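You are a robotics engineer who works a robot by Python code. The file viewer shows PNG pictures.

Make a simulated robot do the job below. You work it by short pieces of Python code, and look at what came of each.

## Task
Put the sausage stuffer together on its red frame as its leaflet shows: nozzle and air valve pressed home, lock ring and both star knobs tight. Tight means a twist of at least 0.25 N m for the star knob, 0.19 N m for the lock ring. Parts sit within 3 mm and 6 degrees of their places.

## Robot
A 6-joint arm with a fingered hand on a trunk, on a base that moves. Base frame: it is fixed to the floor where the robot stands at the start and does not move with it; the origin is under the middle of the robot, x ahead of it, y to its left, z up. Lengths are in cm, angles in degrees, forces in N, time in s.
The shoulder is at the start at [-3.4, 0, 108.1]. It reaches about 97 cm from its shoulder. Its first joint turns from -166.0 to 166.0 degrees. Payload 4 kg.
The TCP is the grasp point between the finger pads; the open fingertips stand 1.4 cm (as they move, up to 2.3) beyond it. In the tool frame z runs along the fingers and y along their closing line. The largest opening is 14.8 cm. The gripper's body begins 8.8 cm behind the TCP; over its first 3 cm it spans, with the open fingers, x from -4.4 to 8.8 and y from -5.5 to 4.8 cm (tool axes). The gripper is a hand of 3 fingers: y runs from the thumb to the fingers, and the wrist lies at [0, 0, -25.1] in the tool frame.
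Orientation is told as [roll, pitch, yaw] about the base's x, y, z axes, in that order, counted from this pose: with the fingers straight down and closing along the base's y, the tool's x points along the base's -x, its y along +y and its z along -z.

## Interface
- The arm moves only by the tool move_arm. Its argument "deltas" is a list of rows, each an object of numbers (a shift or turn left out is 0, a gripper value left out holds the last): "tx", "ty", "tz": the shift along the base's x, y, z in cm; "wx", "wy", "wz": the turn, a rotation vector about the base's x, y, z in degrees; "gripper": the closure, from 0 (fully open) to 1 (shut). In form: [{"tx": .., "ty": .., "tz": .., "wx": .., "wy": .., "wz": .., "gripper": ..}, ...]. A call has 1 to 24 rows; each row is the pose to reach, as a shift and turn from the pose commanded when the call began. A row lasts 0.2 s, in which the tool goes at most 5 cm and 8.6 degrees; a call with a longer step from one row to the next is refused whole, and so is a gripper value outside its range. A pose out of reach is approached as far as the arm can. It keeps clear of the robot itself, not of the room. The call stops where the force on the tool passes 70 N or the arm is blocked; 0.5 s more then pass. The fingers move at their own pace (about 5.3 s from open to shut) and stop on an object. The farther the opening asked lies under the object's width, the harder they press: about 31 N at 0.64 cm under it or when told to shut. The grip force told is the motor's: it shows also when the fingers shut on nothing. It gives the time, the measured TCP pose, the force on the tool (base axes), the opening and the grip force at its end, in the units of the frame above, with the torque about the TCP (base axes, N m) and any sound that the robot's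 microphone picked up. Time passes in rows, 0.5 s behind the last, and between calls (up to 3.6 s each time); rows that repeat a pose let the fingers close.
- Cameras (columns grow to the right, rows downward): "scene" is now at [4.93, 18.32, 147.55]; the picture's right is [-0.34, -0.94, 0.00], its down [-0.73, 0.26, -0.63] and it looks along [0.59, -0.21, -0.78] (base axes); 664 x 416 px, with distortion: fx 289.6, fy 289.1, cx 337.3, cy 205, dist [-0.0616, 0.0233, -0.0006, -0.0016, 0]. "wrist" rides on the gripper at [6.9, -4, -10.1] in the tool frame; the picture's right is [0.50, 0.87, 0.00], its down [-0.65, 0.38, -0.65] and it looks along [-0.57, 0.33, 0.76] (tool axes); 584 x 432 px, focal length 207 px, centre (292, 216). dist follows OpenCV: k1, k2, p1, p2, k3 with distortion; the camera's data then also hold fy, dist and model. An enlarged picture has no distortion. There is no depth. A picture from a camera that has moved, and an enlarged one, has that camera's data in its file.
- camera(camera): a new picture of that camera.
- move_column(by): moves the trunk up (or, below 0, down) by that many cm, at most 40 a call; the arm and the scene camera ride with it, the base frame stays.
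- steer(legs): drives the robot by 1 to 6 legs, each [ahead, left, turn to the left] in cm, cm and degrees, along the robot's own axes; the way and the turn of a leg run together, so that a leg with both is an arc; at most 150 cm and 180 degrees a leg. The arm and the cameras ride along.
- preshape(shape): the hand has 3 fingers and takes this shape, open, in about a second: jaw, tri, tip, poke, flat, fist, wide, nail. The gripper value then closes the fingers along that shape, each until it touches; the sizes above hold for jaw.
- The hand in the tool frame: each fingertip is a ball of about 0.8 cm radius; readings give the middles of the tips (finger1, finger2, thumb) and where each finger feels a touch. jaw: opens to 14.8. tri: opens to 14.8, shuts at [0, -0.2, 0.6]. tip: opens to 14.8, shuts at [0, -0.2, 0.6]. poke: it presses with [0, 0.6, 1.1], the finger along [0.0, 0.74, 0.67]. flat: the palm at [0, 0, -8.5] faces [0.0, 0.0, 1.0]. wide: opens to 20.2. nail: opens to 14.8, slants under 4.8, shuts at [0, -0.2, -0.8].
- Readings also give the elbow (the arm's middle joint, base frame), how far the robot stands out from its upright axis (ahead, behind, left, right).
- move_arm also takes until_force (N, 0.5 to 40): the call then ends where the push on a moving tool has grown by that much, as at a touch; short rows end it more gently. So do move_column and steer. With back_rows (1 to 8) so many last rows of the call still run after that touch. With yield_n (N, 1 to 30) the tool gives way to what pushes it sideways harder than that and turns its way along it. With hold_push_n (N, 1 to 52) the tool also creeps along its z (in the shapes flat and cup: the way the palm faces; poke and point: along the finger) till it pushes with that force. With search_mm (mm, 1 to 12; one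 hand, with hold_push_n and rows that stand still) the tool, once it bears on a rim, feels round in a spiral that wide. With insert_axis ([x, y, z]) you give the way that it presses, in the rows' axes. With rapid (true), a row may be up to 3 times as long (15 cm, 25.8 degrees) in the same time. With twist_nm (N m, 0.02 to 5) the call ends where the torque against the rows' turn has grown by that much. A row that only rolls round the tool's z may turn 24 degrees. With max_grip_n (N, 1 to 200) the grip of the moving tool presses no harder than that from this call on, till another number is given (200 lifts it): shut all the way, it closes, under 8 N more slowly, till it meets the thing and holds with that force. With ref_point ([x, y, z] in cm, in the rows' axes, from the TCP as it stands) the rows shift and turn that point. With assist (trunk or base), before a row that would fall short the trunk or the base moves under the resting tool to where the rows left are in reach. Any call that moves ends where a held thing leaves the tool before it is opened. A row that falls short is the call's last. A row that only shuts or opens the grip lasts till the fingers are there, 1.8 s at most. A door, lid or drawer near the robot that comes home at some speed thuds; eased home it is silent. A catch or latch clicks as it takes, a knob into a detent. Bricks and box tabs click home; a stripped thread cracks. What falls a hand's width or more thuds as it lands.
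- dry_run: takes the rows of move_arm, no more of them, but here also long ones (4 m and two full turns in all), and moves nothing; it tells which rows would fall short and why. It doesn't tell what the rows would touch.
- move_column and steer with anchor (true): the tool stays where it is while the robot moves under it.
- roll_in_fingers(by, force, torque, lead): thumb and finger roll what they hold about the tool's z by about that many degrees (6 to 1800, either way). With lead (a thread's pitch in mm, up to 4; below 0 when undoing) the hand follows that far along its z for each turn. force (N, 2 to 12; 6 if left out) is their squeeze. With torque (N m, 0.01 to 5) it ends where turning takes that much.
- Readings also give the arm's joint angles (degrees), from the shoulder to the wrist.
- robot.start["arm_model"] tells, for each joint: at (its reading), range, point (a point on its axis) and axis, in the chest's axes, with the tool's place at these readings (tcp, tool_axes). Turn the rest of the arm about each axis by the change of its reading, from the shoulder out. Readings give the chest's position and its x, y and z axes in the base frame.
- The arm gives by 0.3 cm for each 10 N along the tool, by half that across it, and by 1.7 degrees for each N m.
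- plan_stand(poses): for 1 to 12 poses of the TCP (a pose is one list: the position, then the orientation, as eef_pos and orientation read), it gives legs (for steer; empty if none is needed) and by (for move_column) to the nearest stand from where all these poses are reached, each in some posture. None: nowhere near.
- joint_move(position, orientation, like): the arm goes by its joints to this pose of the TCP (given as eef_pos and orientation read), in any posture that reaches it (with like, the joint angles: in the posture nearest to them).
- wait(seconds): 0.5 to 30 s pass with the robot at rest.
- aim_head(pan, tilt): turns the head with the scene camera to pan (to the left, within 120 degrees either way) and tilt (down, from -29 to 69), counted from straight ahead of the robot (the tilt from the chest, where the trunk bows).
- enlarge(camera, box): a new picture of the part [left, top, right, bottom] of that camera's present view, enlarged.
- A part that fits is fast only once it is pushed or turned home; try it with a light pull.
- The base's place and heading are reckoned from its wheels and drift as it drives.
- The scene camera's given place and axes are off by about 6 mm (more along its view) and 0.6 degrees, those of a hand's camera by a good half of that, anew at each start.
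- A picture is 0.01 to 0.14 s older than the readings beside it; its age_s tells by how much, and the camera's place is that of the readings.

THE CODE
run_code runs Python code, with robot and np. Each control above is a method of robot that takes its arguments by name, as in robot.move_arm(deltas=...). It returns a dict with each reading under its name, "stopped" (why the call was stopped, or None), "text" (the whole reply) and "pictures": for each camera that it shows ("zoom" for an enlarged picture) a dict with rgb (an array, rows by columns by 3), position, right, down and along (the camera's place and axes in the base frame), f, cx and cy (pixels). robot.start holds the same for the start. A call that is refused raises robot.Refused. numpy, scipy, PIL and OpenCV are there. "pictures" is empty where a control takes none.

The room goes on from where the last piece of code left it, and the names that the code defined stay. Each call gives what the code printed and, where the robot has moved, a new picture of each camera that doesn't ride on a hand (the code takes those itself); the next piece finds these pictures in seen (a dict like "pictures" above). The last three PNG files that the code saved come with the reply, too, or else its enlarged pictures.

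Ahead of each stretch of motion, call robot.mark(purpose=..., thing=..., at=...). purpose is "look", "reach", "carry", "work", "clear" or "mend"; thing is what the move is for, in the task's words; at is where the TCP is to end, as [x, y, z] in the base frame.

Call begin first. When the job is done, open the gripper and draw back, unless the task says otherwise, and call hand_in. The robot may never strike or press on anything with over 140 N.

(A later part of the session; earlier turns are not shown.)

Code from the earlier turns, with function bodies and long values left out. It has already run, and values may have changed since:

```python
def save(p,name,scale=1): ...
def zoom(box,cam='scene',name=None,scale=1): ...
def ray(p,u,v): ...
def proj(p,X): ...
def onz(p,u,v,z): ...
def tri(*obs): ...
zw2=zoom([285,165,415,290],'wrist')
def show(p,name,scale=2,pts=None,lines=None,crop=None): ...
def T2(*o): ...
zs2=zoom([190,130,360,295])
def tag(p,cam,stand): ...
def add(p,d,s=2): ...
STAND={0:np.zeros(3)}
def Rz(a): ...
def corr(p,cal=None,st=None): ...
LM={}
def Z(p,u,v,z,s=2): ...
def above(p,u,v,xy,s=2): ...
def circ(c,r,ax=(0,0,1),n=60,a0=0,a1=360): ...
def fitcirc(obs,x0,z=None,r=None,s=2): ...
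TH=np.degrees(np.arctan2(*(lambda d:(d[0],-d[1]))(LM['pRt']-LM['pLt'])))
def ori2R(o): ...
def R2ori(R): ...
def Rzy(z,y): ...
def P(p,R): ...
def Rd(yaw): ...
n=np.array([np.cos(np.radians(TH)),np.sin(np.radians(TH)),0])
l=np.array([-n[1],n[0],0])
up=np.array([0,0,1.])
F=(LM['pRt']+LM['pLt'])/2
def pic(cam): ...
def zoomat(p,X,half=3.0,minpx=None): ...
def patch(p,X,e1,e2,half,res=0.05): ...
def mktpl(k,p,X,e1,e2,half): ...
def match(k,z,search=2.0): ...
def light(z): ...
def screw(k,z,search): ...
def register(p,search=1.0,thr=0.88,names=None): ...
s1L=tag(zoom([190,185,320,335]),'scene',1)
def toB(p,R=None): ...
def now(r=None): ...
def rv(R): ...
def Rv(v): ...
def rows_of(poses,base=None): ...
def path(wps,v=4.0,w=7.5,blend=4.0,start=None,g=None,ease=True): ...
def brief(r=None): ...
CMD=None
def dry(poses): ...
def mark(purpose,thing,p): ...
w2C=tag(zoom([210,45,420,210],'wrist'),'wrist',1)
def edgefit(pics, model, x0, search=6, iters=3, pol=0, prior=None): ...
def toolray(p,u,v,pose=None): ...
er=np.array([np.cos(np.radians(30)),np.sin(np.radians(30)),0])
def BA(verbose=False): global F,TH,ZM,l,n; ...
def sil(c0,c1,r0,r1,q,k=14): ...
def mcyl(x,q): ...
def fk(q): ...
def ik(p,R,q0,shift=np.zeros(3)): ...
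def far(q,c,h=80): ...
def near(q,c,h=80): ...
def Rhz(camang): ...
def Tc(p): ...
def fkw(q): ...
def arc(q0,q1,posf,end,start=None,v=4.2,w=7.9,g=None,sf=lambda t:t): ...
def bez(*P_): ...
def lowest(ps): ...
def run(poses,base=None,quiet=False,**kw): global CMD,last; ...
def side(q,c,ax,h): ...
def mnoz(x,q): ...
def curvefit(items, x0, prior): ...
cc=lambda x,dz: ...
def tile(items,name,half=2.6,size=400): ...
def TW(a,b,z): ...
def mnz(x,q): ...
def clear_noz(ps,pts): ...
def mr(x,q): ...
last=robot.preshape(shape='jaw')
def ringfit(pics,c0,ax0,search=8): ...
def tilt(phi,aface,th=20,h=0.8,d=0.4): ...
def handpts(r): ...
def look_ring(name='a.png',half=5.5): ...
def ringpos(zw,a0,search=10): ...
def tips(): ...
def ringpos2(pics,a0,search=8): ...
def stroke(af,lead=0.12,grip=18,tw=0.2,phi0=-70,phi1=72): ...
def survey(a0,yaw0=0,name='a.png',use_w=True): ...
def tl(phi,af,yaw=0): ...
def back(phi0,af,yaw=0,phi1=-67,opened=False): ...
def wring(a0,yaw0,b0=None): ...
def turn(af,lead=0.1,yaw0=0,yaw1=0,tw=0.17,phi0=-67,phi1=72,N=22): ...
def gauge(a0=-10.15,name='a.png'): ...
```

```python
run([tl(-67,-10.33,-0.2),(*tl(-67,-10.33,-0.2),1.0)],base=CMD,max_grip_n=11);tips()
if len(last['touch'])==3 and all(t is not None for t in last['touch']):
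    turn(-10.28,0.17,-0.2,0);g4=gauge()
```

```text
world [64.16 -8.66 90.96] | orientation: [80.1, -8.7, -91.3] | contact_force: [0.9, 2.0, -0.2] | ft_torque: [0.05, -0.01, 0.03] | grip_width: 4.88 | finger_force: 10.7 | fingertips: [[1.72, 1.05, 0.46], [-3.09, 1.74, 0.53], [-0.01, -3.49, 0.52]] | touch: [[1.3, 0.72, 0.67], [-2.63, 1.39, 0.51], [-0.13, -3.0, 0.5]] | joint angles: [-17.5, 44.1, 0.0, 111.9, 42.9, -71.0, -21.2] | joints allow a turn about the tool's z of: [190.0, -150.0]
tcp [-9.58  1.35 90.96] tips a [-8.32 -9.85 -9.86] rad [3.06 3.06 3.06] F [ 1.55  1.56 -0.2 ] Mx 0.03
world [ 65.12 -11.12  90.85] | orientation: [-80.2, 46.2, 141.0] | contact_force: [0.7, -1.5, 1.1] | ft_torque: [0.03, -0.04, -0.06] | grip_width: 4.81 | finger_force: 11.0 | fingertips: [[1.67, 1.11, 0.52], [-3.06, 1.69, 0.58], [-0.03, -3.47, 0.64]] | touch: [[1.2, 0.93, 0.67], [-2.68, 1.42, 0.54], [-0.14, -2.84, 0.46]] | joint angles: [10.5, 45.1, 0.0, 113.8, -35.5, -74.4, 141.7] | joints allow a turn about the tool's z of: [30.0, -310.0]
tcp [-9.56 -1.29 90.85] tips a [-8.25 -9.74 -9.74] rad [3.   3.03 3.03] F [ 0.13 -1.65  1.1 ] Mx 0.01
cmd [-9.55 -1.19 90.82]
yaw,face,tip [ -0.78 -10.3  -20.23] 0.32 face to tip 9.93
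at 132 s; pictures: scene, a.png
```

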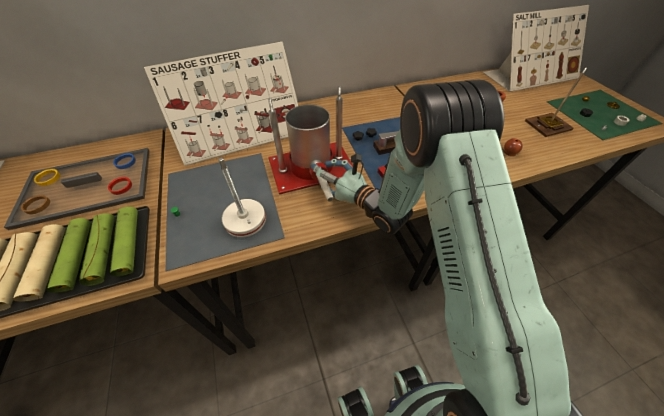

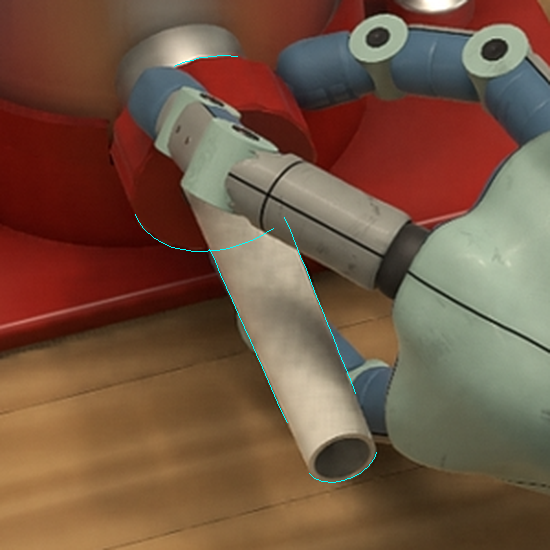

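```python
af=-10.21
for k in range(2):
    back(72,af,-0.4)
    if last['stopped']: break
    run([(*CMD,1.0)],base=CMD,max_grip_n=11,quiet=True);tips()
    if not(len(last['touch'])==3 and all(t is not None for t in last['touch'])): brief();break
    turn(af+0.05,0.17,-0.4,0);g=gauge(af);af+=0.12
    if last['stopped']: break
print(af)
```

```text
tcp [-9.63  1.47 90.89] tips a [-7.23 -9.99 -9.91] rad [5.09 3.61 3.91] F [-0.14 -0.37  0.2 ] Mx 0.02
tcp [-9.53  1.33 90.96] tips a [-8.22 -9.71 -9.81] rad [3.11 2.88 3.2 ] F [ 0.3  -0.19  0.33] Mx 0.04
world [ 65.28 -10.83  90.87] | orientation: [-79.0, 45.6, 141.6] | contact_force: [-0.8, -1.4, -2.7] | ft_torque: [-0.05, -0.09, -0.06] | grip_width: 4.93 | finger_force: 10.6 | fingertips: [[1.67, 0.96, 0.5], [-2.85, 1.79, 0.5], [-0.02, -3.65, 0.51]] | touch: [[1.28, 0.78, 0.79], [-2.53, 1.3, 0.51], [-0.19, -3.09, 0.47]] | joint angles: [10.2, 44.5, 0.0, 113.8, -35.1, -73.0, 142.3] | joints allow a turn about the tool's z of: [30.0, -310.0]
tcp [-9.3  -1.08 90.87] tips a [-8.04 -9.52 -9.58] rad [2.74 2.92 3.32] F [-1.24 -1.03 -2.7 ] Mx -0.04
cmd [-9.43 -1.19 90.82]
yaw,face,tip [ -1.13 -10.14 -20.06] 0.28 face to tip 9.92
tcp [-9.57  1.25 90.9 ] tips a [-7.33 -9.88 -9.93] rad [4.93 3.81 3.9 ] F [0.87 1.17 0.7 ] Mx 0.02
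tcp [-9.39  1.28 90.92] tips a [-7.97 -9.59 -9.64] rad [3.26 3.01 3.1 ] F [0.1  0.76 0.8 ] Mx 0.02
world [ 65.32 -10.99  90.72] | orientation: [-79.6, 46.4, 140.7] | contact_force: [-1.3, -0.3, -2.4] | ft_torque: [-0.11, -0.06, -0.02] | grip_width: 4.84 | finger_force: 11.4 | fingertips: [[1.8, 1.12, 0.41], [-2.94, 1.7, 0.56], [-0.01, -3.43, 0.6]] | touch: [[1.29, 0.95, 0.87], [-2.65, 1.16, 0.6], [-0.13, -3.07, 0.46]] | joint angles: [10.2, 45.0, 0.0, 113.6, -34.7, -73.7, 141.4] | joints allow a turn about the tool's z of: [30.0, -310.0]
tcp [-9.31 -1.24 90.72] tips a [-8.08 -9.48 -9.47] rad [3.08 3.09 2.9 ] F [-1.32  0.18 -2.4 ] Mx -0.09
cmd [-9.31 -1.19 90.82]
yaw,face,tip [  0.29  -9.97 -20.13] 0.31 face to tip 10.16
-9.970000000000002
at 156 s; pictures: scene, a.png
```

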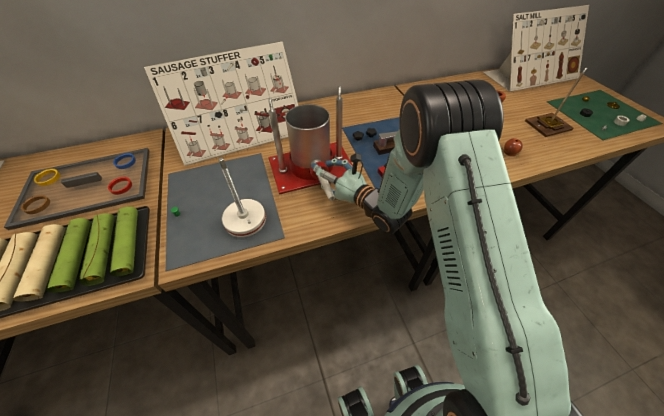

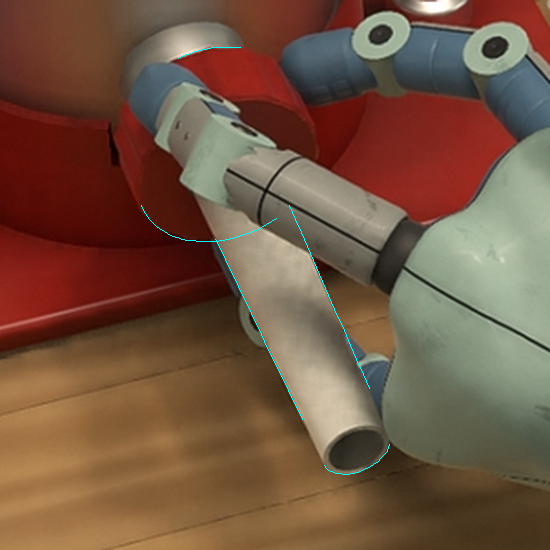

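```python
af=-10.02
back(72,af,0)
run([(*CMD,1.0)],base=CMD,max_grip_n=12,quiet=True);tips()
def phinow():
    z=now()[1]@er;return float(np.degrees(np.arctan2(-z@l,z@up)))
if len(last['touch'])==3 and all(t is not None for t in last['touch']):
    turn(af+0.05,0.14,0,0,N=24);g=gauge(af);print(phinow())
```

```text
tcp [-9.4   1.25 90.72] tips a [-7.1  -9.63 -9.8 ] rad [4.85 3.55 4.03] F [ 0.69 -0.15  0.1 ] Mx -0.04
tcp [-9.36  1.26 90.72] tips a [-8.02 -9.46 -9.56] rad [2.97 2.86 3.13] F [0.19 0.05 0.26] Mx 0.03
world [64.53 -8.81 91.21] | orientation: [74.7, 6.4, -90.6] | contact_force: [1.1, 0.3, -0.3] | ft_torque: [-0.09, -0.07, 0.02] | grip_width: 4.85 | finger_force: 12.0 | fingertips: [[1.94, 0.99, 0.48], [-2.97, 1.88, 0.55], [0.09, -3.3, 0.52]] | touch: [[1.47, 0.81, 0.74], [-2.6, 1.55, 0.5], [-0.11, -2.85, 0.51]] | joint angles: [-15.2, 40.0, 0.0, 114.2, 38.1, -62.7, -5.9] | joints allow a turn about the tool's z of: [170.0, -160.0] | stopped in row 4: the torque grew by the amount asked; the commanded pose is now the measured one
tcp [-9.29  1.07 91.21] tips a [-7.96 -9.45 -9.47] rad [3.1  3.09 2.97] F [ 1.14 -0.11 -0.3 ] Mx -0.11
cmd [-9.29  1.07 91.21]
yaw,face,tip [  0.04  -9.75 -20.25] 0.1 face to tip 10.5
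-50.84796763049383
at 165 s; pictures: scene, a.png
```

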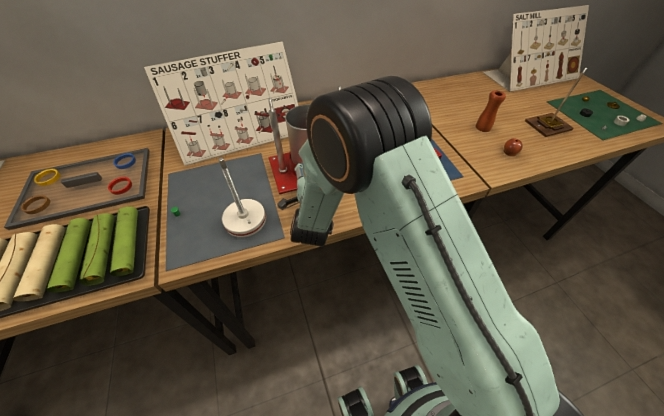

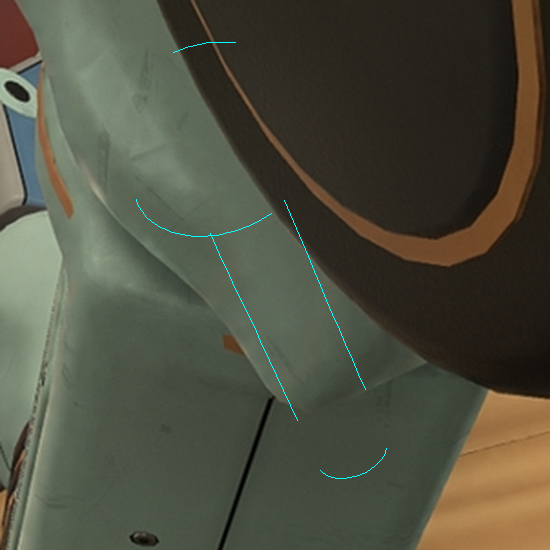

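```python
ph=phinow();zA=zoomat(pic('wrist'),TW(-9,0,92),9)
run([tl(ph+3*(i+1),-9.93+0.0025*i) for i in range(24)],twist_nm=0.17);tips();print(phinow())
zB=zoomat(pic('wrist'),TW(-9,0,92),9)
Ls=lambda q:sil(F+up*90,F+up*103,5.97,5.97,q)
tile([(z,TW(-9,0,92),Ls(corr(z))) for z in(zA,zB)],'a.png',size=500,half=8)
```

```text
world [64.49 -9.   91.37] | orientation: [72.0, 13.4, -91.2] | contact_force: [-0.6, -0.1, 0.7] | ft_torque: [-0.27, -0.11, 0.1] | grip_width: 4.87 | finger_force: 11.7 | fingertips: [[1.88, 1.11, 0.43], [-2.96, 1.76, 0.47], [0.02, -3.42, 0.58]] | touch: [[1.47, 0.8, 0.6], [-2.59, 1.39, 0.58], [-0.04, -2.84, 0.47]] | joint angles: [-14.0, 38.2, 0.0, 115.3, 35.6, -59.2, 1.6] | joints allow a turn about the tool's z of: [170.0, -170.0] | stopped in row 4: the torque grew by the amount asked; the commanded pose is now the measured one
tcp [-9.39  0.91 91.37] tips a [-8.1  -9.65 -9.57] rad [3.11 3.05 3.  ] F [-0.6   0.12  0.7 ] Mx -0.29
-43.30582592146536
at 167 s; pictures: scene, a.png
```

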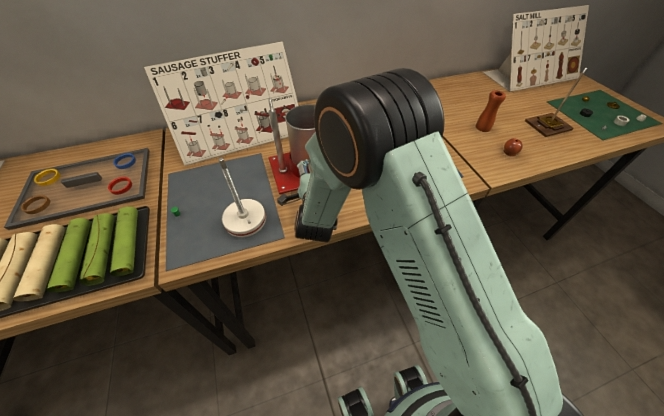

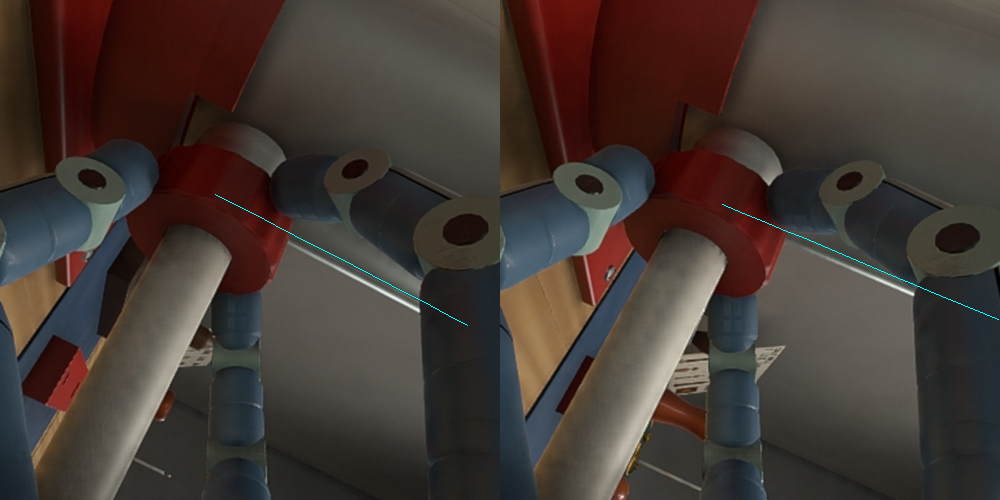

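```python
s=pic('scene');zc=zoomat(s,TW(0,0,100),11)
c,e=edgefit([zc],lambda x,q:[circ(TW(x[0],x[1],103.06),5.82,a0=0,a1=120)],[-0.2,-0.5],search=14);print(c,e)
show(corr(zc),'a.png',1.5,lines=[circ(TW(c[0],c[1],103.06),5.82,a0=0,a1=120)],crop=(130,0,500,415))
```

```text
[-0.24  0.05] 0.3
at 167 s; pictures: a.png
```

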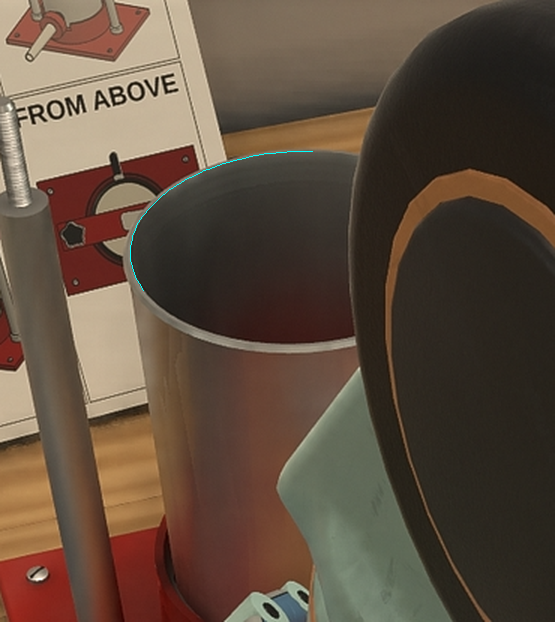

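```python
add(s1L,dict(valve=(377,580),stem=(898,685),rod=(770,378)));add(w2C,dict(valve=(1035,282)));BA()
print(Tc(LM['valve']),Tc(LM['stem']),Tc(LM['rod']))
d=LM['stem']-LM['rod'];azs=np.degrees(np.arctan2(d[1],d[0]));print('stem',np.linalg.norm(d[:2]),azs,azs-TH)
# finger1 (base azimuth 150+yaw) on the lean side
def Rlean(az,th): e=Rz(az)[:,0];return Rv(np.cross(up,e)*th)@Rd(az-150)
RV=Rlean(azs,15);print(RV[:,2],RV@er)
SH=28*n+9*l
Av=LM['valve']-RV[:,2]*10
print(ik(LM['valve'],RV,[-40,30,0,90,0,50,-90],SH),ik(LM['stem']+up,RV,[-40,30,0,90,0,50,-90],SH))
E=(Av-SH,RV);q1=ik(*E,[-40,30,0,90,0,50,-90])[0];print(q1,Tc(E[0]))
p,R=now();S=(p-R[:,2]*4+R@er*0.5,R);q0=ik(*S,last['joint angles'])[0]
ps,Qs=arc(q0,q1,bez(S[0],S[0]-n*6+up*7+l*3,E[0]-l*18+n*2+up*3,E[0]),E,start=S,g=0.7)
print(len(ps),Qs[::5],lowest(ps),clear_noz(ps,handpts(4.2))[:6])
print('rod',[round(float(np.linalg.norm((q[0]+handpts(4.2)@q[1].T-LM['rod'])[:,:2],axis=1).min()),1) for q in ps]);dry([S]+ps)
```

```text
rms 0.53 n 146
scene [ 0.35  0.03 -1.08  0.63 -0.03 -0.49] [0.07 0.06 0.06]
wrist [-0.03 -0.27 -0.02 -0.03 -0.25  0.26] [0.03 0.05 0.05]
stand {1: array([0., 0., 0.]), 0: array([-0.08, -0.17, -0.2 ]), 2: array([-0.28,  0.2 ,  0.34])}
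F [73.64 -6.55 85.04] [ 73.57  -6.55 109.95] TH 20.57 ZM 84.04
[-6.34 41.18 86.32] [-18.11  22.04  87.73] [-14.89  23.26 106.64]
stem 3.4484790253975293 -138.7340732844788 -159.30370872079308
[ 0.19  0.17 -0.97] [-0.73 -0.64 -0.26]
(array([-44.2,  28. ,  -0. , 110.1, -31.1,  24.1, -70.5]), 0.0) (array([-32. ,   3.1,   0. , 148.7, -55.4,   9.2, -55.9]), 0.0)
[-47.   15.4  -0.  111.9 -23.6  34.7 -77. ] [-36.76  31.26  95.98]
24 [[-16.61  32.09   0.   123.16  36.46 -59.55   0.12]
 [-15.02  22.45   0.   129.29  28.76 -47.55  -9.77]
 [-14.1   14.03   0.   133.34  21.06 -34.67 -19.65]
 [-14.54   7.3    0.   135.22  13.36 -21.32 -29.54]
 [-17.16   2.92   0.   134.88   5.66  -8.1  -39.43]
 [-22.44   1.52   0.   132.33  -2.04   4.35 -49.31]
 [-30.2    3.49   0.   127.51  -9.74  15.7  -59.2 ]
 [-39.45   8.84   0.   120.1  -17.44  26.27 -69.09]] [88.8, 90.1, 91.4, 92.5, 93.6, 94.5, 95.4, 95.7, 95.7, 95.7, 95.6, 95.5, 95.4, 95.2, 95.0, 94.8, 94.5, 94.3, 94.0, 93.7, 93.4, 93.0, 92.8, 92.7] [2.6, 2.3, 2.5, 2.9, 3.7, 4.9]
rod [10.1, 11.3, 12.5, 12.6, 12.1, 12.0, 12.0, 12.2, 12.6, 13.5, 13.8, 13.0, 12.7, 12.7, 12.9, 13.2, 14.0, 15.2, 16.8, 17.4, 17.1, 17.0, 17.2, 17.4]
every row is in reach
fingertips at the last pose, as now bent (base frame): [[27.0, 8.7, 95.0], [27.9, 13.2, 95.8], [31.8, 8.8, 95.8]]
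at 167 s; pictures: scene
```

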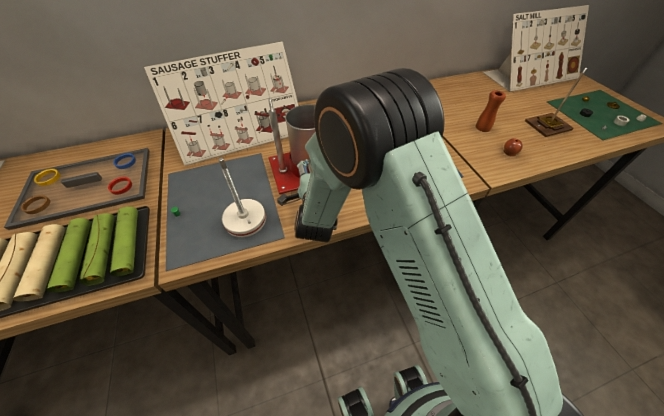

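```python
print(Tc(np.array(last['chest position'])+3*np.array(last['chest axes'][0])))
for SH in (20*n+5*l,22*n+5*l,22*n+2*l):
    print('SH',SH@n,SH@l)
    for nm,p_,R_,q_ in[('valve',LM['valve'],RV,-90),('stem',LM['stem']+up,RV,-90),('stemup',LM['stem']+up*5,RV,-90),('rod',LM['rod']-up*9,Rd(0),-90),('pist',F+up*120,Rd(0),-90),('knob',TW(7.8,-24,87),Rd(0),-90),('knobup',TW(7.8,-24,98),Rd(0),-90),('post',TW(0,-9.1,118),Rd(0),-90)]:
        print(nm,ik(p_,R_,[0,30,0,90,0,50,q_],SH))
```

```text
[-74.78  -2.53 108.11]
SH 20.000000000000004 4.999999999999999
valve (array([-41.5,  37.3,   0. ,  90.4, -21.1,  32.6, -83.9]), 0.0)
stem (array([-30.7,  11.7,  -0. , 133.1, -30.7,  14. , -82.1]), 0.0)
stemup (array([-31.3,   6.1,   0. , 131.8, -21.3,  20.5, -91.4]), 0.0)
rod (array([-29.6,  11.6,   0. , 110.2,  -6.1,  50.2, -36.4]), 0.0)
pist (array([  2.6,  18.1,  -0. ,  59.6,   0.4,  92.8, -72.1]), 0.0)
knob (array([ 23.1,  53.2,  -0. ,  51.5,   4. ,  66.6, -94. ]), 0.0)
knobup (array([ 23.7,  48. ,  -0. ,  43.7,   3.8,  79.7, -93.7]), 0.0)
post (array([ 13.1,  20. ,   0. ,  60.2,   2.1,  90.6, -82.5]), 0.0)
SH 22.0 5.0
valve (array([-42.9,  35.6,  -0. ,  94.1, -23.1,  31.1, -80.6]), 0.0)
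stem (array([ -32.5,   10.2,    0. ,  136.3,  143.8,  -13.2, -254.9]), 0.0)
stemup (array([-33.1,   4.2,  -0. , 134.8, -24.3,  19.8, -86.8]), 0.0)
rod (array([-31. ,   9.4,  -0. , 113.6,  -6.4,  49. , -34.7]), 0.0)
pist (array([  2.7,  14.2,  -0. ,  65.7,   0.4,  90.6, -72.2]), 0.0)
knob (array([ 23.8,  49.4,   0. ,  59.4,   4.3,  62.6, -95. ]), 0.0)
knobup (array([ 24.4,  43.3,   0. ,  52.8,   4. ,  75.3, -94.7]), 0.0)
post (array([ 13.6,  16.2,  -0. ,  66.3,   2.2,  88.3, -83.1]), 0.0)
SH 22.0 1.9999999999999998
valve (array([-45.1,  38.3,   0. ,  89. , -22.8,  34. , -79.3]), 0.0)
stem (array([ -36.7,   12.1,    0. ,  133.3,  142.1,  -15.4, -249.6]), 0.0)
stemup (array([-37.4,   6.5,  -0. , 131.9, -27.1,  21.6, -80.4]), 0.0)
rod (array([-34.4,  11.7,   0. , 110.6,  -7. ,  50.1, -31. ]), 0.0)
pist (array([ -1. ,  14.1,  -0. ,  65.9,  -0.2,  90.6, -68.6]), 0.0)
knob (array([ 21.3,  47.2,  -0. ,  63.7,   3.9,  60.4, -92.6]), 0.0)
knobup (array([ 21.9,  40.6,   0. ,  57.6,   3.7,  73. , -92.3]), 0.0)
post (array([ 10.1,  15.1,   0. ,  67.9,   1.6,  87.8, -79.6]), 0.0)
at 167 s; pictures: none, as the robot has not moved
```

```python
SH=21*n+4*l
E=(Av-SH,RV);q1=ik(*E,[-40,30,0,90,0,50,-90])[0]
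p,R=now();S=(p-R[:,2]*3+R@er*0.6,R);q0=ik(*S,last['joint angles'])[0]
ps,Qs=arc(q0,q1,bez(S[0],S[0]-n*7+up*7+l*3,E[0]-l*20-n*2+up*3,E[0]),E,start=S,g=0.72,v=4.6)
pre=[(p,R,0.53),(p-R[:,2]*1.2+R@er*0.3,R,0.53),(*S,0.53)]
ps=[(q[0],q[1],0.53 if i<3 else 0.72) for i,q in enumerate(ps)]
print(len(ps),'rod',min(float(np.linalg.norm((q[0]+handpts(4.2)@q[1].T-LM['rod'])[:,:2],axis=1).min()) for q in ps),clear_noz(pre+ps,last['fingertips'])[:8])
mark('clear','lock ring',S[0]);run(pre,base=CMD,quiet=True)
mark('reach','air valve',LM['valve']);run(ps,base=CMD)
```

```text
24 rod 8.467520425199067 [1.9, 1.9, 2.1, 2.2, 2.5, 3.3, 4.2, 5.1]
world [32.91 16.94 95.87] | orientation: [-7.8, -13.2, 71.1] | contact_force: [-0.9, -0.1, 0.6] | ft_torque: [0.04, 0.0, -0.01] | grip_width: 4.07 | finger_force: 0.1 | fingertips: [[2.53, 1.39, 0.59], [-2.44, 1.46, 0.62], [0.01, -2.81, 0.52]] | joint angles: [-45.4, 26.1, 0.0, 93.4, -19.7, 41.3, -82.7] | joints allow a turn about the tool's z of: [250.0, -90.0]
at 174 s; pictures: scene
```

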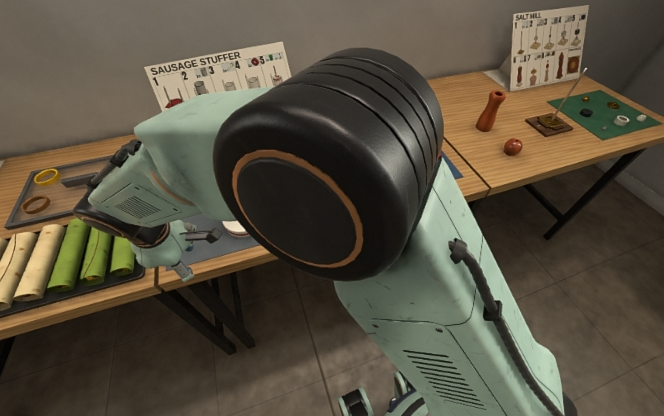

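```python
last=robot.steer(legs=[[21,4,0]]);STAND[3]=STAND[2].copy();CUR=3;brief()
s20=pic('scene');w20=pic('wrist');register(w20,1.5);register(s20,1.5,names=['L0','L1','mL_FL']);BA()
show(corr(w20),'a.png',1.5,pts=[LM['valve'],LM['stem'],LM['rod']])
zv=zoomat(w20,LM['valve']-up,3);tile([(z,LM['valve']-up,[]) for z in(zv,s1L,zs2)],'b.png',half=2.2)
```

```text
world [51.28 27.85 95.85] | orientation: [-7.6, -13.4, 70.8] | contact_force: [-1.0, -0.9, 0.6] | ft_torque: [0.0, -0.02, 0.04] | grip_width: 4.07 | finger_force: 0.0 | fingertips: [[2.53, 1.39, 0.59], [-2.44, 1.46, 0.62], [0.01, -2.81, 0.52]] | joint angles: [-45.4, 26.0, 0.0, 93.5, -19.6, 41.2, -82.6]
wrist matched ['mL_FL', 'mL_BL']
scene matched ['mL_FL']
rms 0.52 n 149
scene [ 0.34  0.02 -1.1   0.62 -0.02 -0.48] [0.07 0.06 0.06]
wrist [-0.03 -0.26 -0.03 -0.03 -0.25  0.26] [0.03 0.05 0.05]
stand {1: array([0., 0., 0.]), 0: array([-0.08, -0.17, -0.2 ]), 2: array([-0.28,  0.2 ,  0.34]), 3: array([-0.28,  0.33,  0.6 ])}
F [73.63 -6.55 85.05] [ 73.57  -6.55 109.96] TH 20.56 ZM 84.05
at 176 s; pictures: scene, a.png, b.png
```

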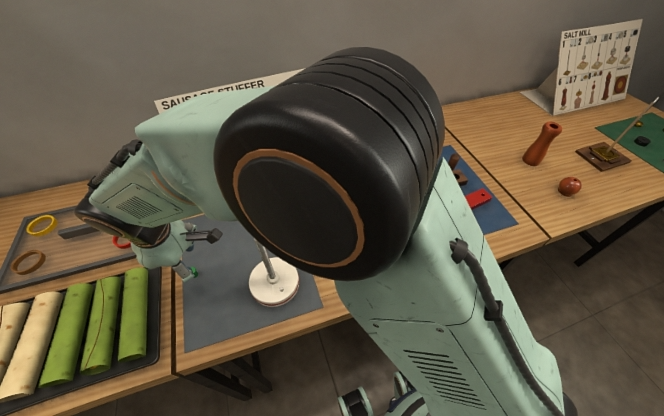

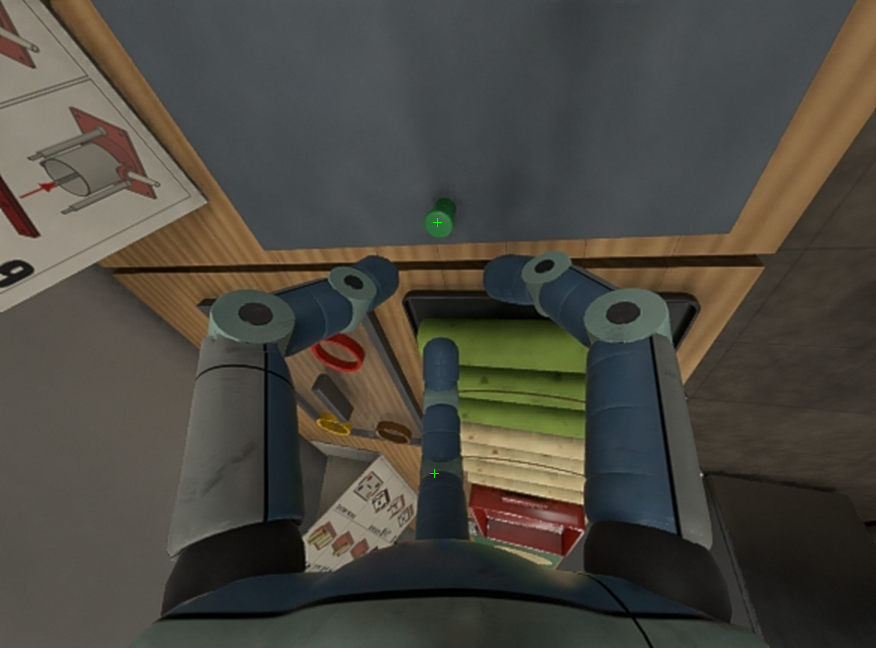

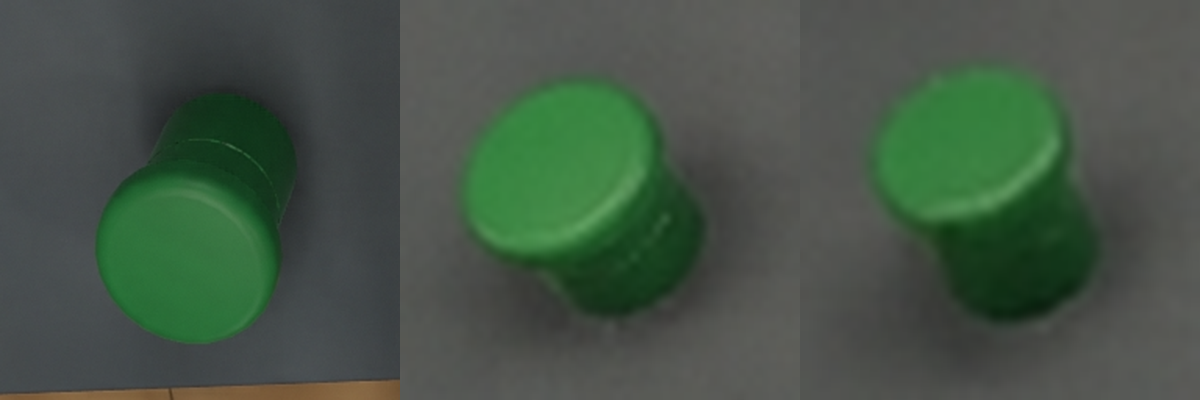

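```python
zst=zoomat(s20,LM['stem'],7)
xv,e=edgefit([zv],lambda x,q:[circ([x[0],x[1],86.1],x[2],n=30,**far(q,LM['valve'],110)),circ([x[0],x[1],84.25],x[3],n=20,**near(q,LM['valve'],70))],[*LM['valve'][:2],0.95,0.8],search=10);print(xv,e,LM['valve'])
xv1,e=edgefit([s1L,w2C],lambda x,q:[circ([x[0],x[1],86.1],x[2],n=30,**far(q,LM['valve'],110)),circ([x[0],x[1],84.25],x[3],n=20,**near(q,LM['valve'],70))],[*LM['valve'][:2],0.95,0.8],search=3);print(xv1,e)
pc=np.array([*LM['rod'][:2],86.8])
xp,e=edgefit([s1L,zs2,zw2],lambda x,q:[circ(x[:3],x[3],**far(q,pc,100))],[*pc,5.6],search=4);print('piston old',xp,e)
xp2,e=edgefit([zst],lambda x,q:[circ([x[0],x[1],xp[2]],xp[3],**far(q,pc,100))],xp[:2],search=8);print('piston now',xp2,e)
RV=Rlean(azs,12.5);G=np.array([xv[0],xv[1],85.52])-RV[:,2]*0.55
mark('reach','air valve',G)
run(path([(G,RV)],v=2.6,g=0.78))
p,R=now();print(p+np.array(last['fingertips'])@R.T,G)
zv2=zoomat(pic('wrist'),LM['valve']-up,3.5);zs_=zoomat(pic('scene'),LM['valve']-up,3.5);tile([(z,LM['valve']-up,[]) for z in(zv2,zs_)],'a.png',half=3.2)
```

```text
[53.12 29.89  1.    0.82] 0.32 [53.2  29.77 86.34]
[53.18 29.91  1.03  0.83] 0.33
piston old [51.5  10.   86.9   5.58] 0.21
piston now [51.47  9.98] 0.15
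world [53.11 29.92 86.15] | orientation: [-6.6, -10.6, 71.5] | contact_force: [-0.7, 0.4, 2.0] | ft_torque: [-0.02, 0.02, -0.02] | grip_width: 3.16 | finger_force: 0.0 | fingertips: [[2.03, 1.26, 0.56], [-2.07, 1.2, 0.57], [0.03, -2.41, 0.61]] | touch: [[1.85, 1.17, 1.53], -, -] | joint angles: [-42.9, 38.8, 0.0, 87.3, -18.6, 36.8, -85.3] | joints allow a turn about the tool's z of: [250.0, -80.0]
[[51.41 28.51 85.09]
 [52.7  32.33 85.84]
 [55.47 29.2  85.82]] [53.03 29.82 86.06]
at 178 s; pictures: scene, a.png
```

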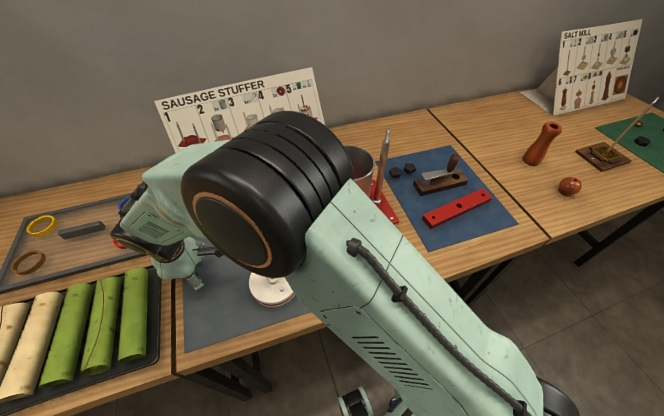

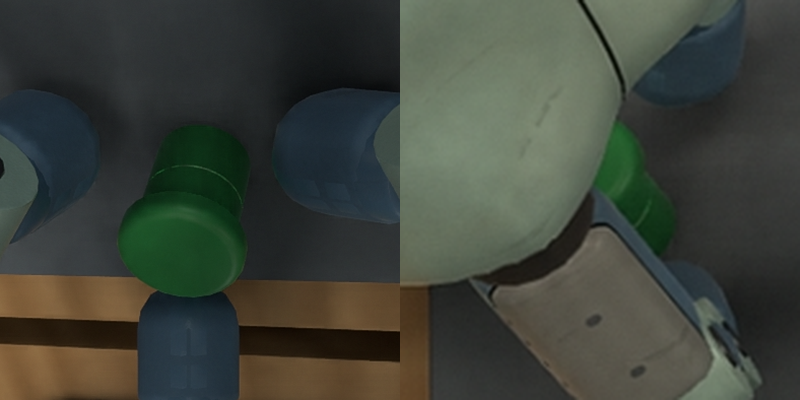

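```python
G2=G+np.array([-0.04,-0.05,0.2]);run([(G2,RV),(G2,RV,1.0)],base=CMD,max_grip_n=8)
def valvefit(c0,name='a.png',extra=None):
    w=pic('wrist');z=zoomat(w,c0-up,3.8)
    def m(x,q):
        ax=np.array([x[3],x[4],1.]);ax/=np.linalg.norm(ax);c=x[:3]
        return [circ(c,1.0,ax,n=30,**far(q,c,110)),circ(c-1.85*ax,0.82,ax,n=20,**near(q,c,60))]
    x,e=edgefit([z],m,[*c0,0,0],search=10,iters=4,prior=[.1,.1,.03,.05,.05]);ax=np.array([x[3],x[4],1.]);b=x[:3]-1.9*ax/np.linalg.norm(ax)
    print('valve head',x[:3],'tilt',np.degrees(x[3:]),'bottom',b,e);tile([(z,c0-up,m(x,corr(z))+(extra or []))],name,size=500,half=3.6);return x,b,z
x,b,z=valvefit(np.array([xv[0],xv[1],86.1]));p,R=now();VH=R.T@(x[:3]-p);print(VH)
```

```text
world [53.01 29.86 86.41] | orientation: [-6.6, -10.7, 71.5] | contact_force: [-0.2, 0.3, 0.0] | ft_torque: [0.0, 0.01, -0.01] | grip_width: 1.24 | finger_force: 8.6 | fingertips: [[1.32, 0.75, 0.52], [-1.06, 0.6, 0.6], [-0.04, -1.26, 0.62]] | touch: [[0.84, 0.48, 0.55], [-0.62, 0.35, 0.6], [0.12, -0.84, 0.5]] | joint angles: [-42.9, 38.6, 0.0, 87.4, -18.7, 36.8, -85.2] | joints allow a turn about the tool's z of: [250.0, -80.0]
valve head [52.96 29.78 86.53] tilt [-9.07  2.24] bottom [53.25 29.71 84.65] 0.4
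[ 0.07  0.01 -0.13]
at 179 s; pictures: scene, a.png
```

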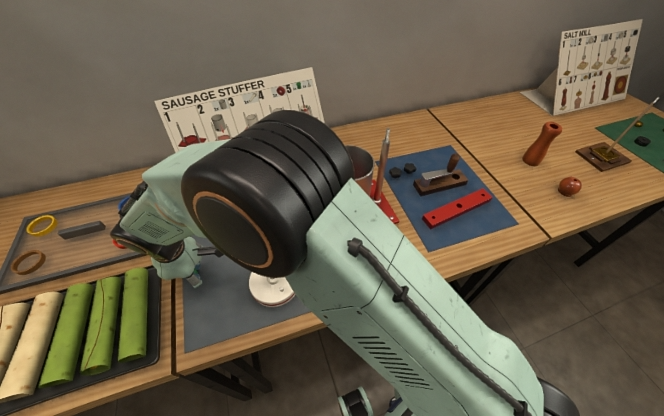

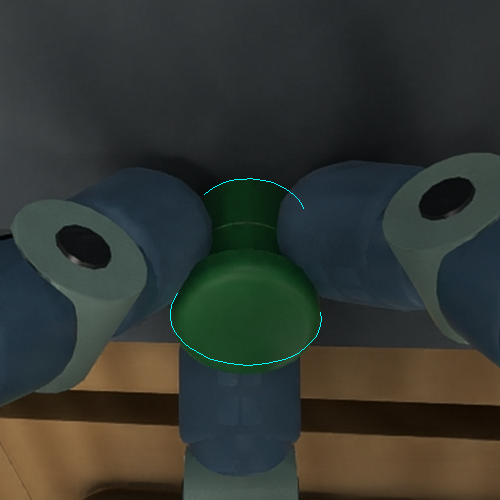

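```python
def valvefit(name='a.png',extra=None,half=3.6):
    p,R=now();w=pic('wrist');z=zoomat(w,p+R[:,2],half+0.3)
    def m(x,q):
        ax=R@np.array([x[3],x[4],1.]);ax/=np.linalg.norm(ax);c=p+R@x[:3]
        return [circ(c,1.0,-ax,n=30,**far(q,c,110)),circ(c+1.85*ax,0.82,-ax,n=20,**near(q,c,45))]
    x,e=edgefit([z],m,[0,0,-0.25,0,0],search=8,iters=4,prior=[.03,.03,.1,.02,.02]);ax=R@np.array([x[3],x[4],1.]);b=p+R@x[:3]+1.92*ax/np.linalg.norm(ax)
    print('valve head (tool)',x[:3],'tilt',np.degrees(x[3:]),'bottom',b,R.T@(b-p),e);tile([(z,p+R[:,2],m(x,corr(z))+(extra or []))],name,size=500,half=half);return x,b,z
x,b,z=valvefit();p,R=now();VB=R.T@(b-p)
ST=LM['stem']+np.array([-0.03,-0.02,0]);R2=Rlean(azs,11)
A=ST+up*0.9-R2@VB
ps=path([(p+up*5-n,RV),(TW(-16,35,91.5),RV),(TW(-22,27,91.5),R2),(TW(-21.8,20.3,91.3),R2),(A,R2)],blend=2.5,v=2.6)
def rodclear(q,r=1.3):
    pts=np.vstack([handpts(r)[:18],handpts(r)[-4:],[[6,-3.5,-10]]]);X=q[0]+pts@q[1].T;c=q[0]-9.3*q[1][:,2]
    return round(float(np.linalg.norm((X-LM['rod'])[:,:2],axis=1).min()-0.7),1),round(float(np.linalg.norm((c-LM['rod'])[:2])-0.7),1)
print([rodclear(q) for q in ps]);q_=last['joint angles']
for q in ps: q_=ik(q[0],q[1],q_)[0];print(q_[[3,4,5]],end='')
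dry(ps)
```

```text
valve head (tool) [ 0.01  0.06 -0.04] tilt [0.02 0.86] bottom [53.24 30.15 84.56] [0.01 0.08 1.88] 0.24
[(7.4, 17.8), (7.1, 17.6), (6.0, 16.6), (4.2, 14.9), (2.8, 13.2), (2.5, 11.7), (2.6, 10.4), (3.1, 9.2), (2.5, 8.4), (2.2, 8.2), (2.1, 8.2), (3.0, 8.0), (4.1, 8.0), (3.6, 7.1), (2.3, 5.7), (1.6, 4.9)]
[ 88.  -18.5  37.6][ 88.5 -17.9  39.5][ 91.3 -17.9  39.7][ 96.6 -18.9  37.6][102.3 -20.3  35.2][107.7 -21.8  33. ][112.8 -23.1  31. ][117.5 -23.9  29.3][122.  -24.5  27.8][126.3 -24.9  26.3][130.1 -25.   24.8][133.1 -24.2  23.3][135.3 -22.8  21.8][134.3 -21.2  21.3][132.  -20.3  21.6][130.5 -19.9  21.9]every row is in reach
fingertips at the last pose, as now bent (base frame): [[48.1, 6.4, 89.6], [49.0, 8.6, 90.0], [50.4, 6.9, 90.0]]
at 179 s; pictures: scene, a.png
```

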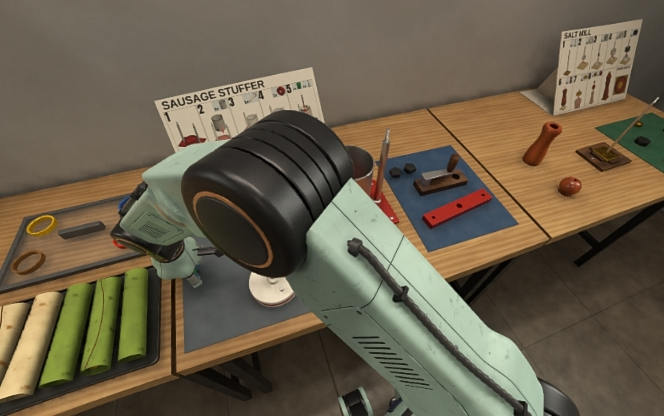

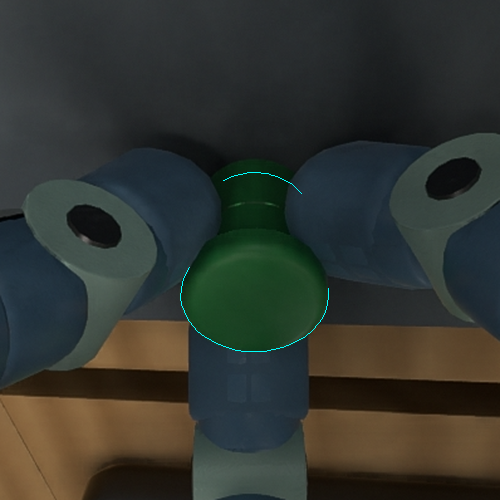

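```python
VB=np.array([0.01,0.06,2.13]);R2=Rlean(azs,11.5);A=ST+up*1.0-R2@VB
ps=path([(p+up*5-n,RV),(TW(-16,35.3,91.8),RV),(TW(-22.2,27.2,91.8),R2),(TW(-21.8,20.3,91.5),R2),(A,R2)],blend=2.5,v=2.6)
mark('carry','air valve',A-up*1.8);run(ps,base=CMD);print(A)
w21=pic('wrist');s21=pic('scene');z21=zoomat(w21,ST+up,4);zs21=zoomat(s21,ST+up,6)
tile([(z,ST+up,[circ(ST,0.33),circ([ST[0],ST[1],86.9],0.33)]) for z in(z21,zs21)],'a.png',size=500,half=3.5);show(corr(w21),'b.png',1.5,lines=[circ([*xp2,86.9],5.58)])
```

```text
world [48.59  7.57 90.95] | orientation: [-6.1, -9.9, 71.4] | contact_force: [-0.1, -0.2, 0.9] | ft_torque: [0.01, -0.03, -0.01] | grip_width: 1.23 | finger_force: 8.0 | fingertips: [[1.32, 0.65, 0.49], [-0.98, 0.65, 0.63], [-0.04, -1.26, 0.62]] | touch: [[0.82, 0.38, 0.62], [-0.55, 0.45, 0.58], [0.11, -0.85, 0.44]] | joint angles: [-33.3, 9.3, 0.0, 130.6, -20.6, 22.1, -90.3] | joints allow a turn about the tool's z of: [260.0, -80.0]
[48.61  7.42 90.84]
at 183 s; pictures: scene, a.png, b.png
```

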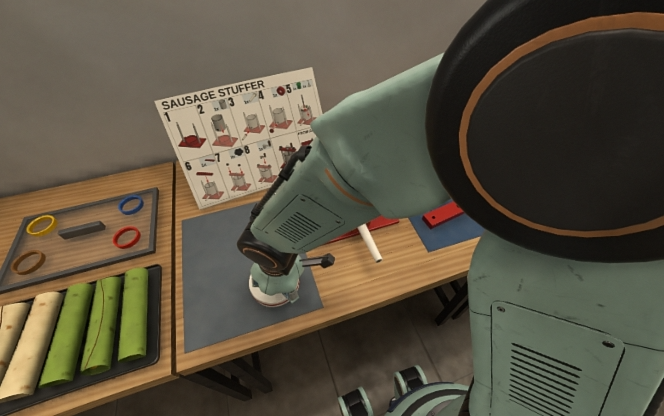

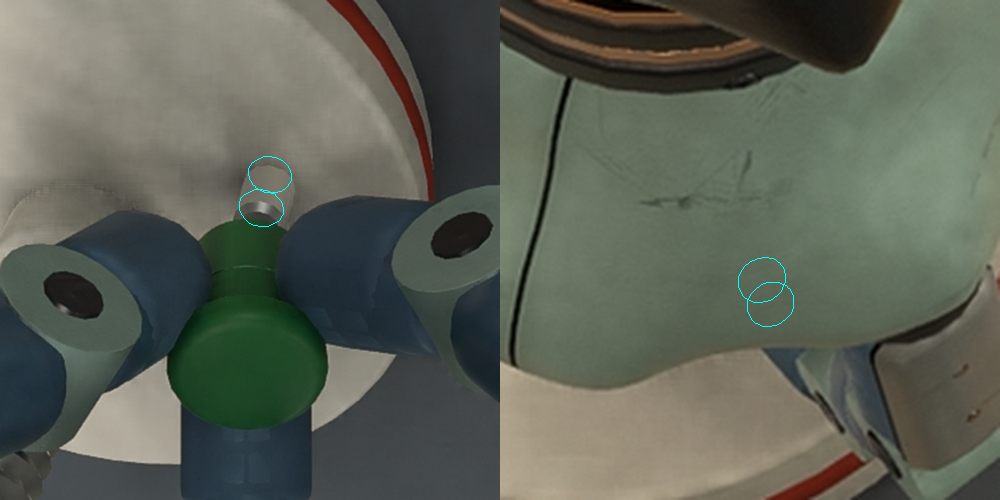

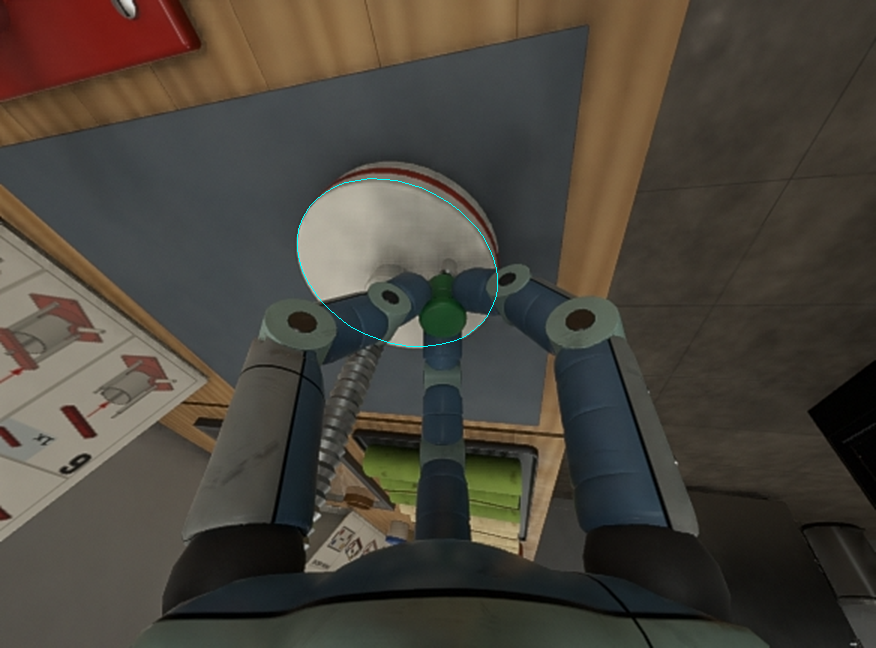

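```python
zp=zoomat(w21,np.array([*xp2,86.9]),7)
xq,e=edgefit([zp],lambda x,q:[circ(x[:3],5.58,**far(q,x[:3],110))],[*xp2,86.9],search=6);print('disc',xq,e)
z22=zoomat(w21,ST,1);q=corr(z22)
def ms(x,q): return [circ([x[0],x[1],86.9],x[3],n=20,**near(q,ST,75)),circ([x[0],x[1],x[2]],x[3],n=20,**near(q,ST,60))]+sil(np.array([x[0],x[1],87.0]),np.array([x[0],x[1],87.6]),x[3],x[3],q,6)
dirc=(ST-q['position'])*[1,1,0];dirc/=np.linalg.norm(dirc)
xs,e=edgefit([z22],ms,[*(ST+0.22*dirc)[:2],87.8,0.38],search=5,prior=[1,1,1,.02]);print('stem',xs,e,ST)
x,b,z=valvefit(extra=ms(xs,q)+[circ(now()[0]+now()[1]@VB,0.8,now()[1][:,2])],half=2.4)
```

```text
disc [51.51 10.14 86.91] 0.06
stem [48.83  7.94 87.81  0.4 ] 0.19 [48.87  7.71 87.74]
valve head (tool) [-0.01  0.04 -0.16] tilt [-0.24  1.34] bottom [48.79  7.83 89.22] [-0.02  0.08  1.76] 0.24
at 183 s; pictures: a.png
```

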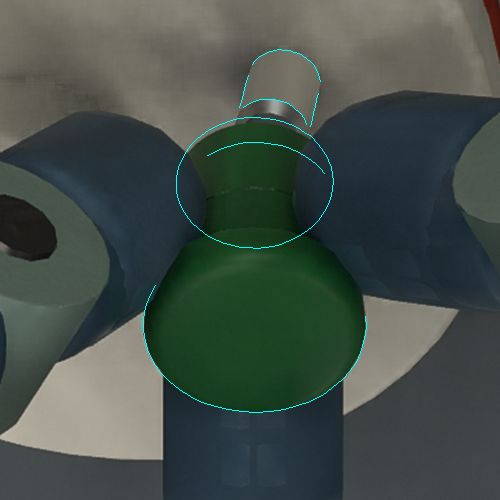

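```python
VB=np.array([-0.03,0.07,2.07]);ST=np.array([xs[0],xs[1],0])
def vp(zb,th): R=Rlean(azs,th);return ST+up*zb-R@VB,R
ps=[vp(88.5,10),vp(88.15,9),vp(87.9,8.5),vp(87.7,8.2),vp(87.5,8),vp(87.3,8),vp(87.1,8),vp(86.9,8),vp(86.75,8)]
run(ps,until_force=5)
x,b,z=valvefit(half=2.6);p,R=now();print(p+R@VB)
```

```text
world [48.83  7.59 89.72] | orientation: [-4.1, -7.6, 70.9] | contact_force: [-0.5, 0.1, 0.0] | ft_torque: [0.21, -0.21, -0.02] | grip_width: 1.28 | finger_force: 8.1 | fingertips: [[1.32, 0.65, 0.49], [-1.18, 0.57, 0.49], [-0.04, -1.26, 0.62]] | touch: [[0.66, 0.53, 0.49], [-0.55, 0.4, 0.58], [0.14, -0.8, 0.46]] | joint angles: [-32.4, 12.0, 0.0, 128.4, -16.3, 23.8, -94.6] | joints allow a turn about the tool's z of: [270.0, -70.0] | stopped in row 7: the force on the tool changed by as much as was asked; the commanded pose now lies on the row's line, as far along as the tool got
valve head (tool) [ 0.01  0.01 -0.19] tilt [-0.51  0.48] bottom [49.    7.78 88.01] [-0.01  0.03  1.73] 0.31
[49.    7.85 87.67]
at 185 s; pictures: scene, a.png
```

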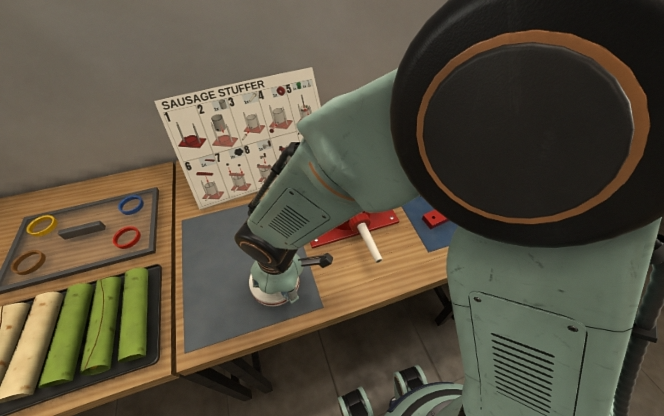

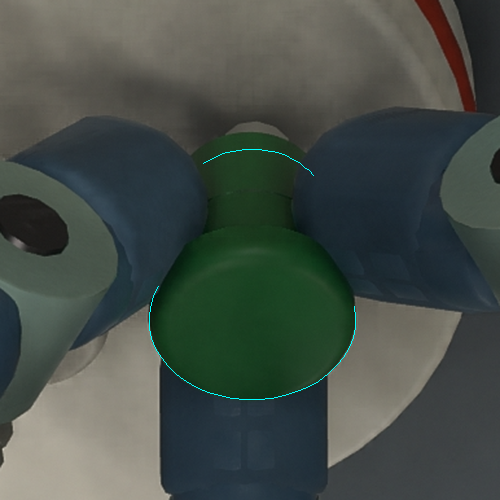

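```python
def disc(name='a.png'):
    w=pic('wrist');zp=zoomat(w,np.array([*xp2,86.9]),8)
    m=lambda x,q:[circ(x[:3],5.58,[x[3],x[4],1],**far(q,x[:3],125))]+sil(x[:3]+3*np.array([x[3],x[4],1]),x[:3]+10*np.array([x[3],x[4],1]),0.65,0.65,q)
    x,e=edgefit([zp],m,[*xq,0,0],search=8,prior=[1,1,1,.02,.02]);print('disc',x[:3],np.degrees(x[3:]),e)
    show(corr(zp),name,1.5,lines=m(x,corr(zp)));return x
xd=disc()
```

```text
disc [51.67  9.92 86.98] [ 0.06 -0.45] 0.16
at 185 s; pictures: a.png
```

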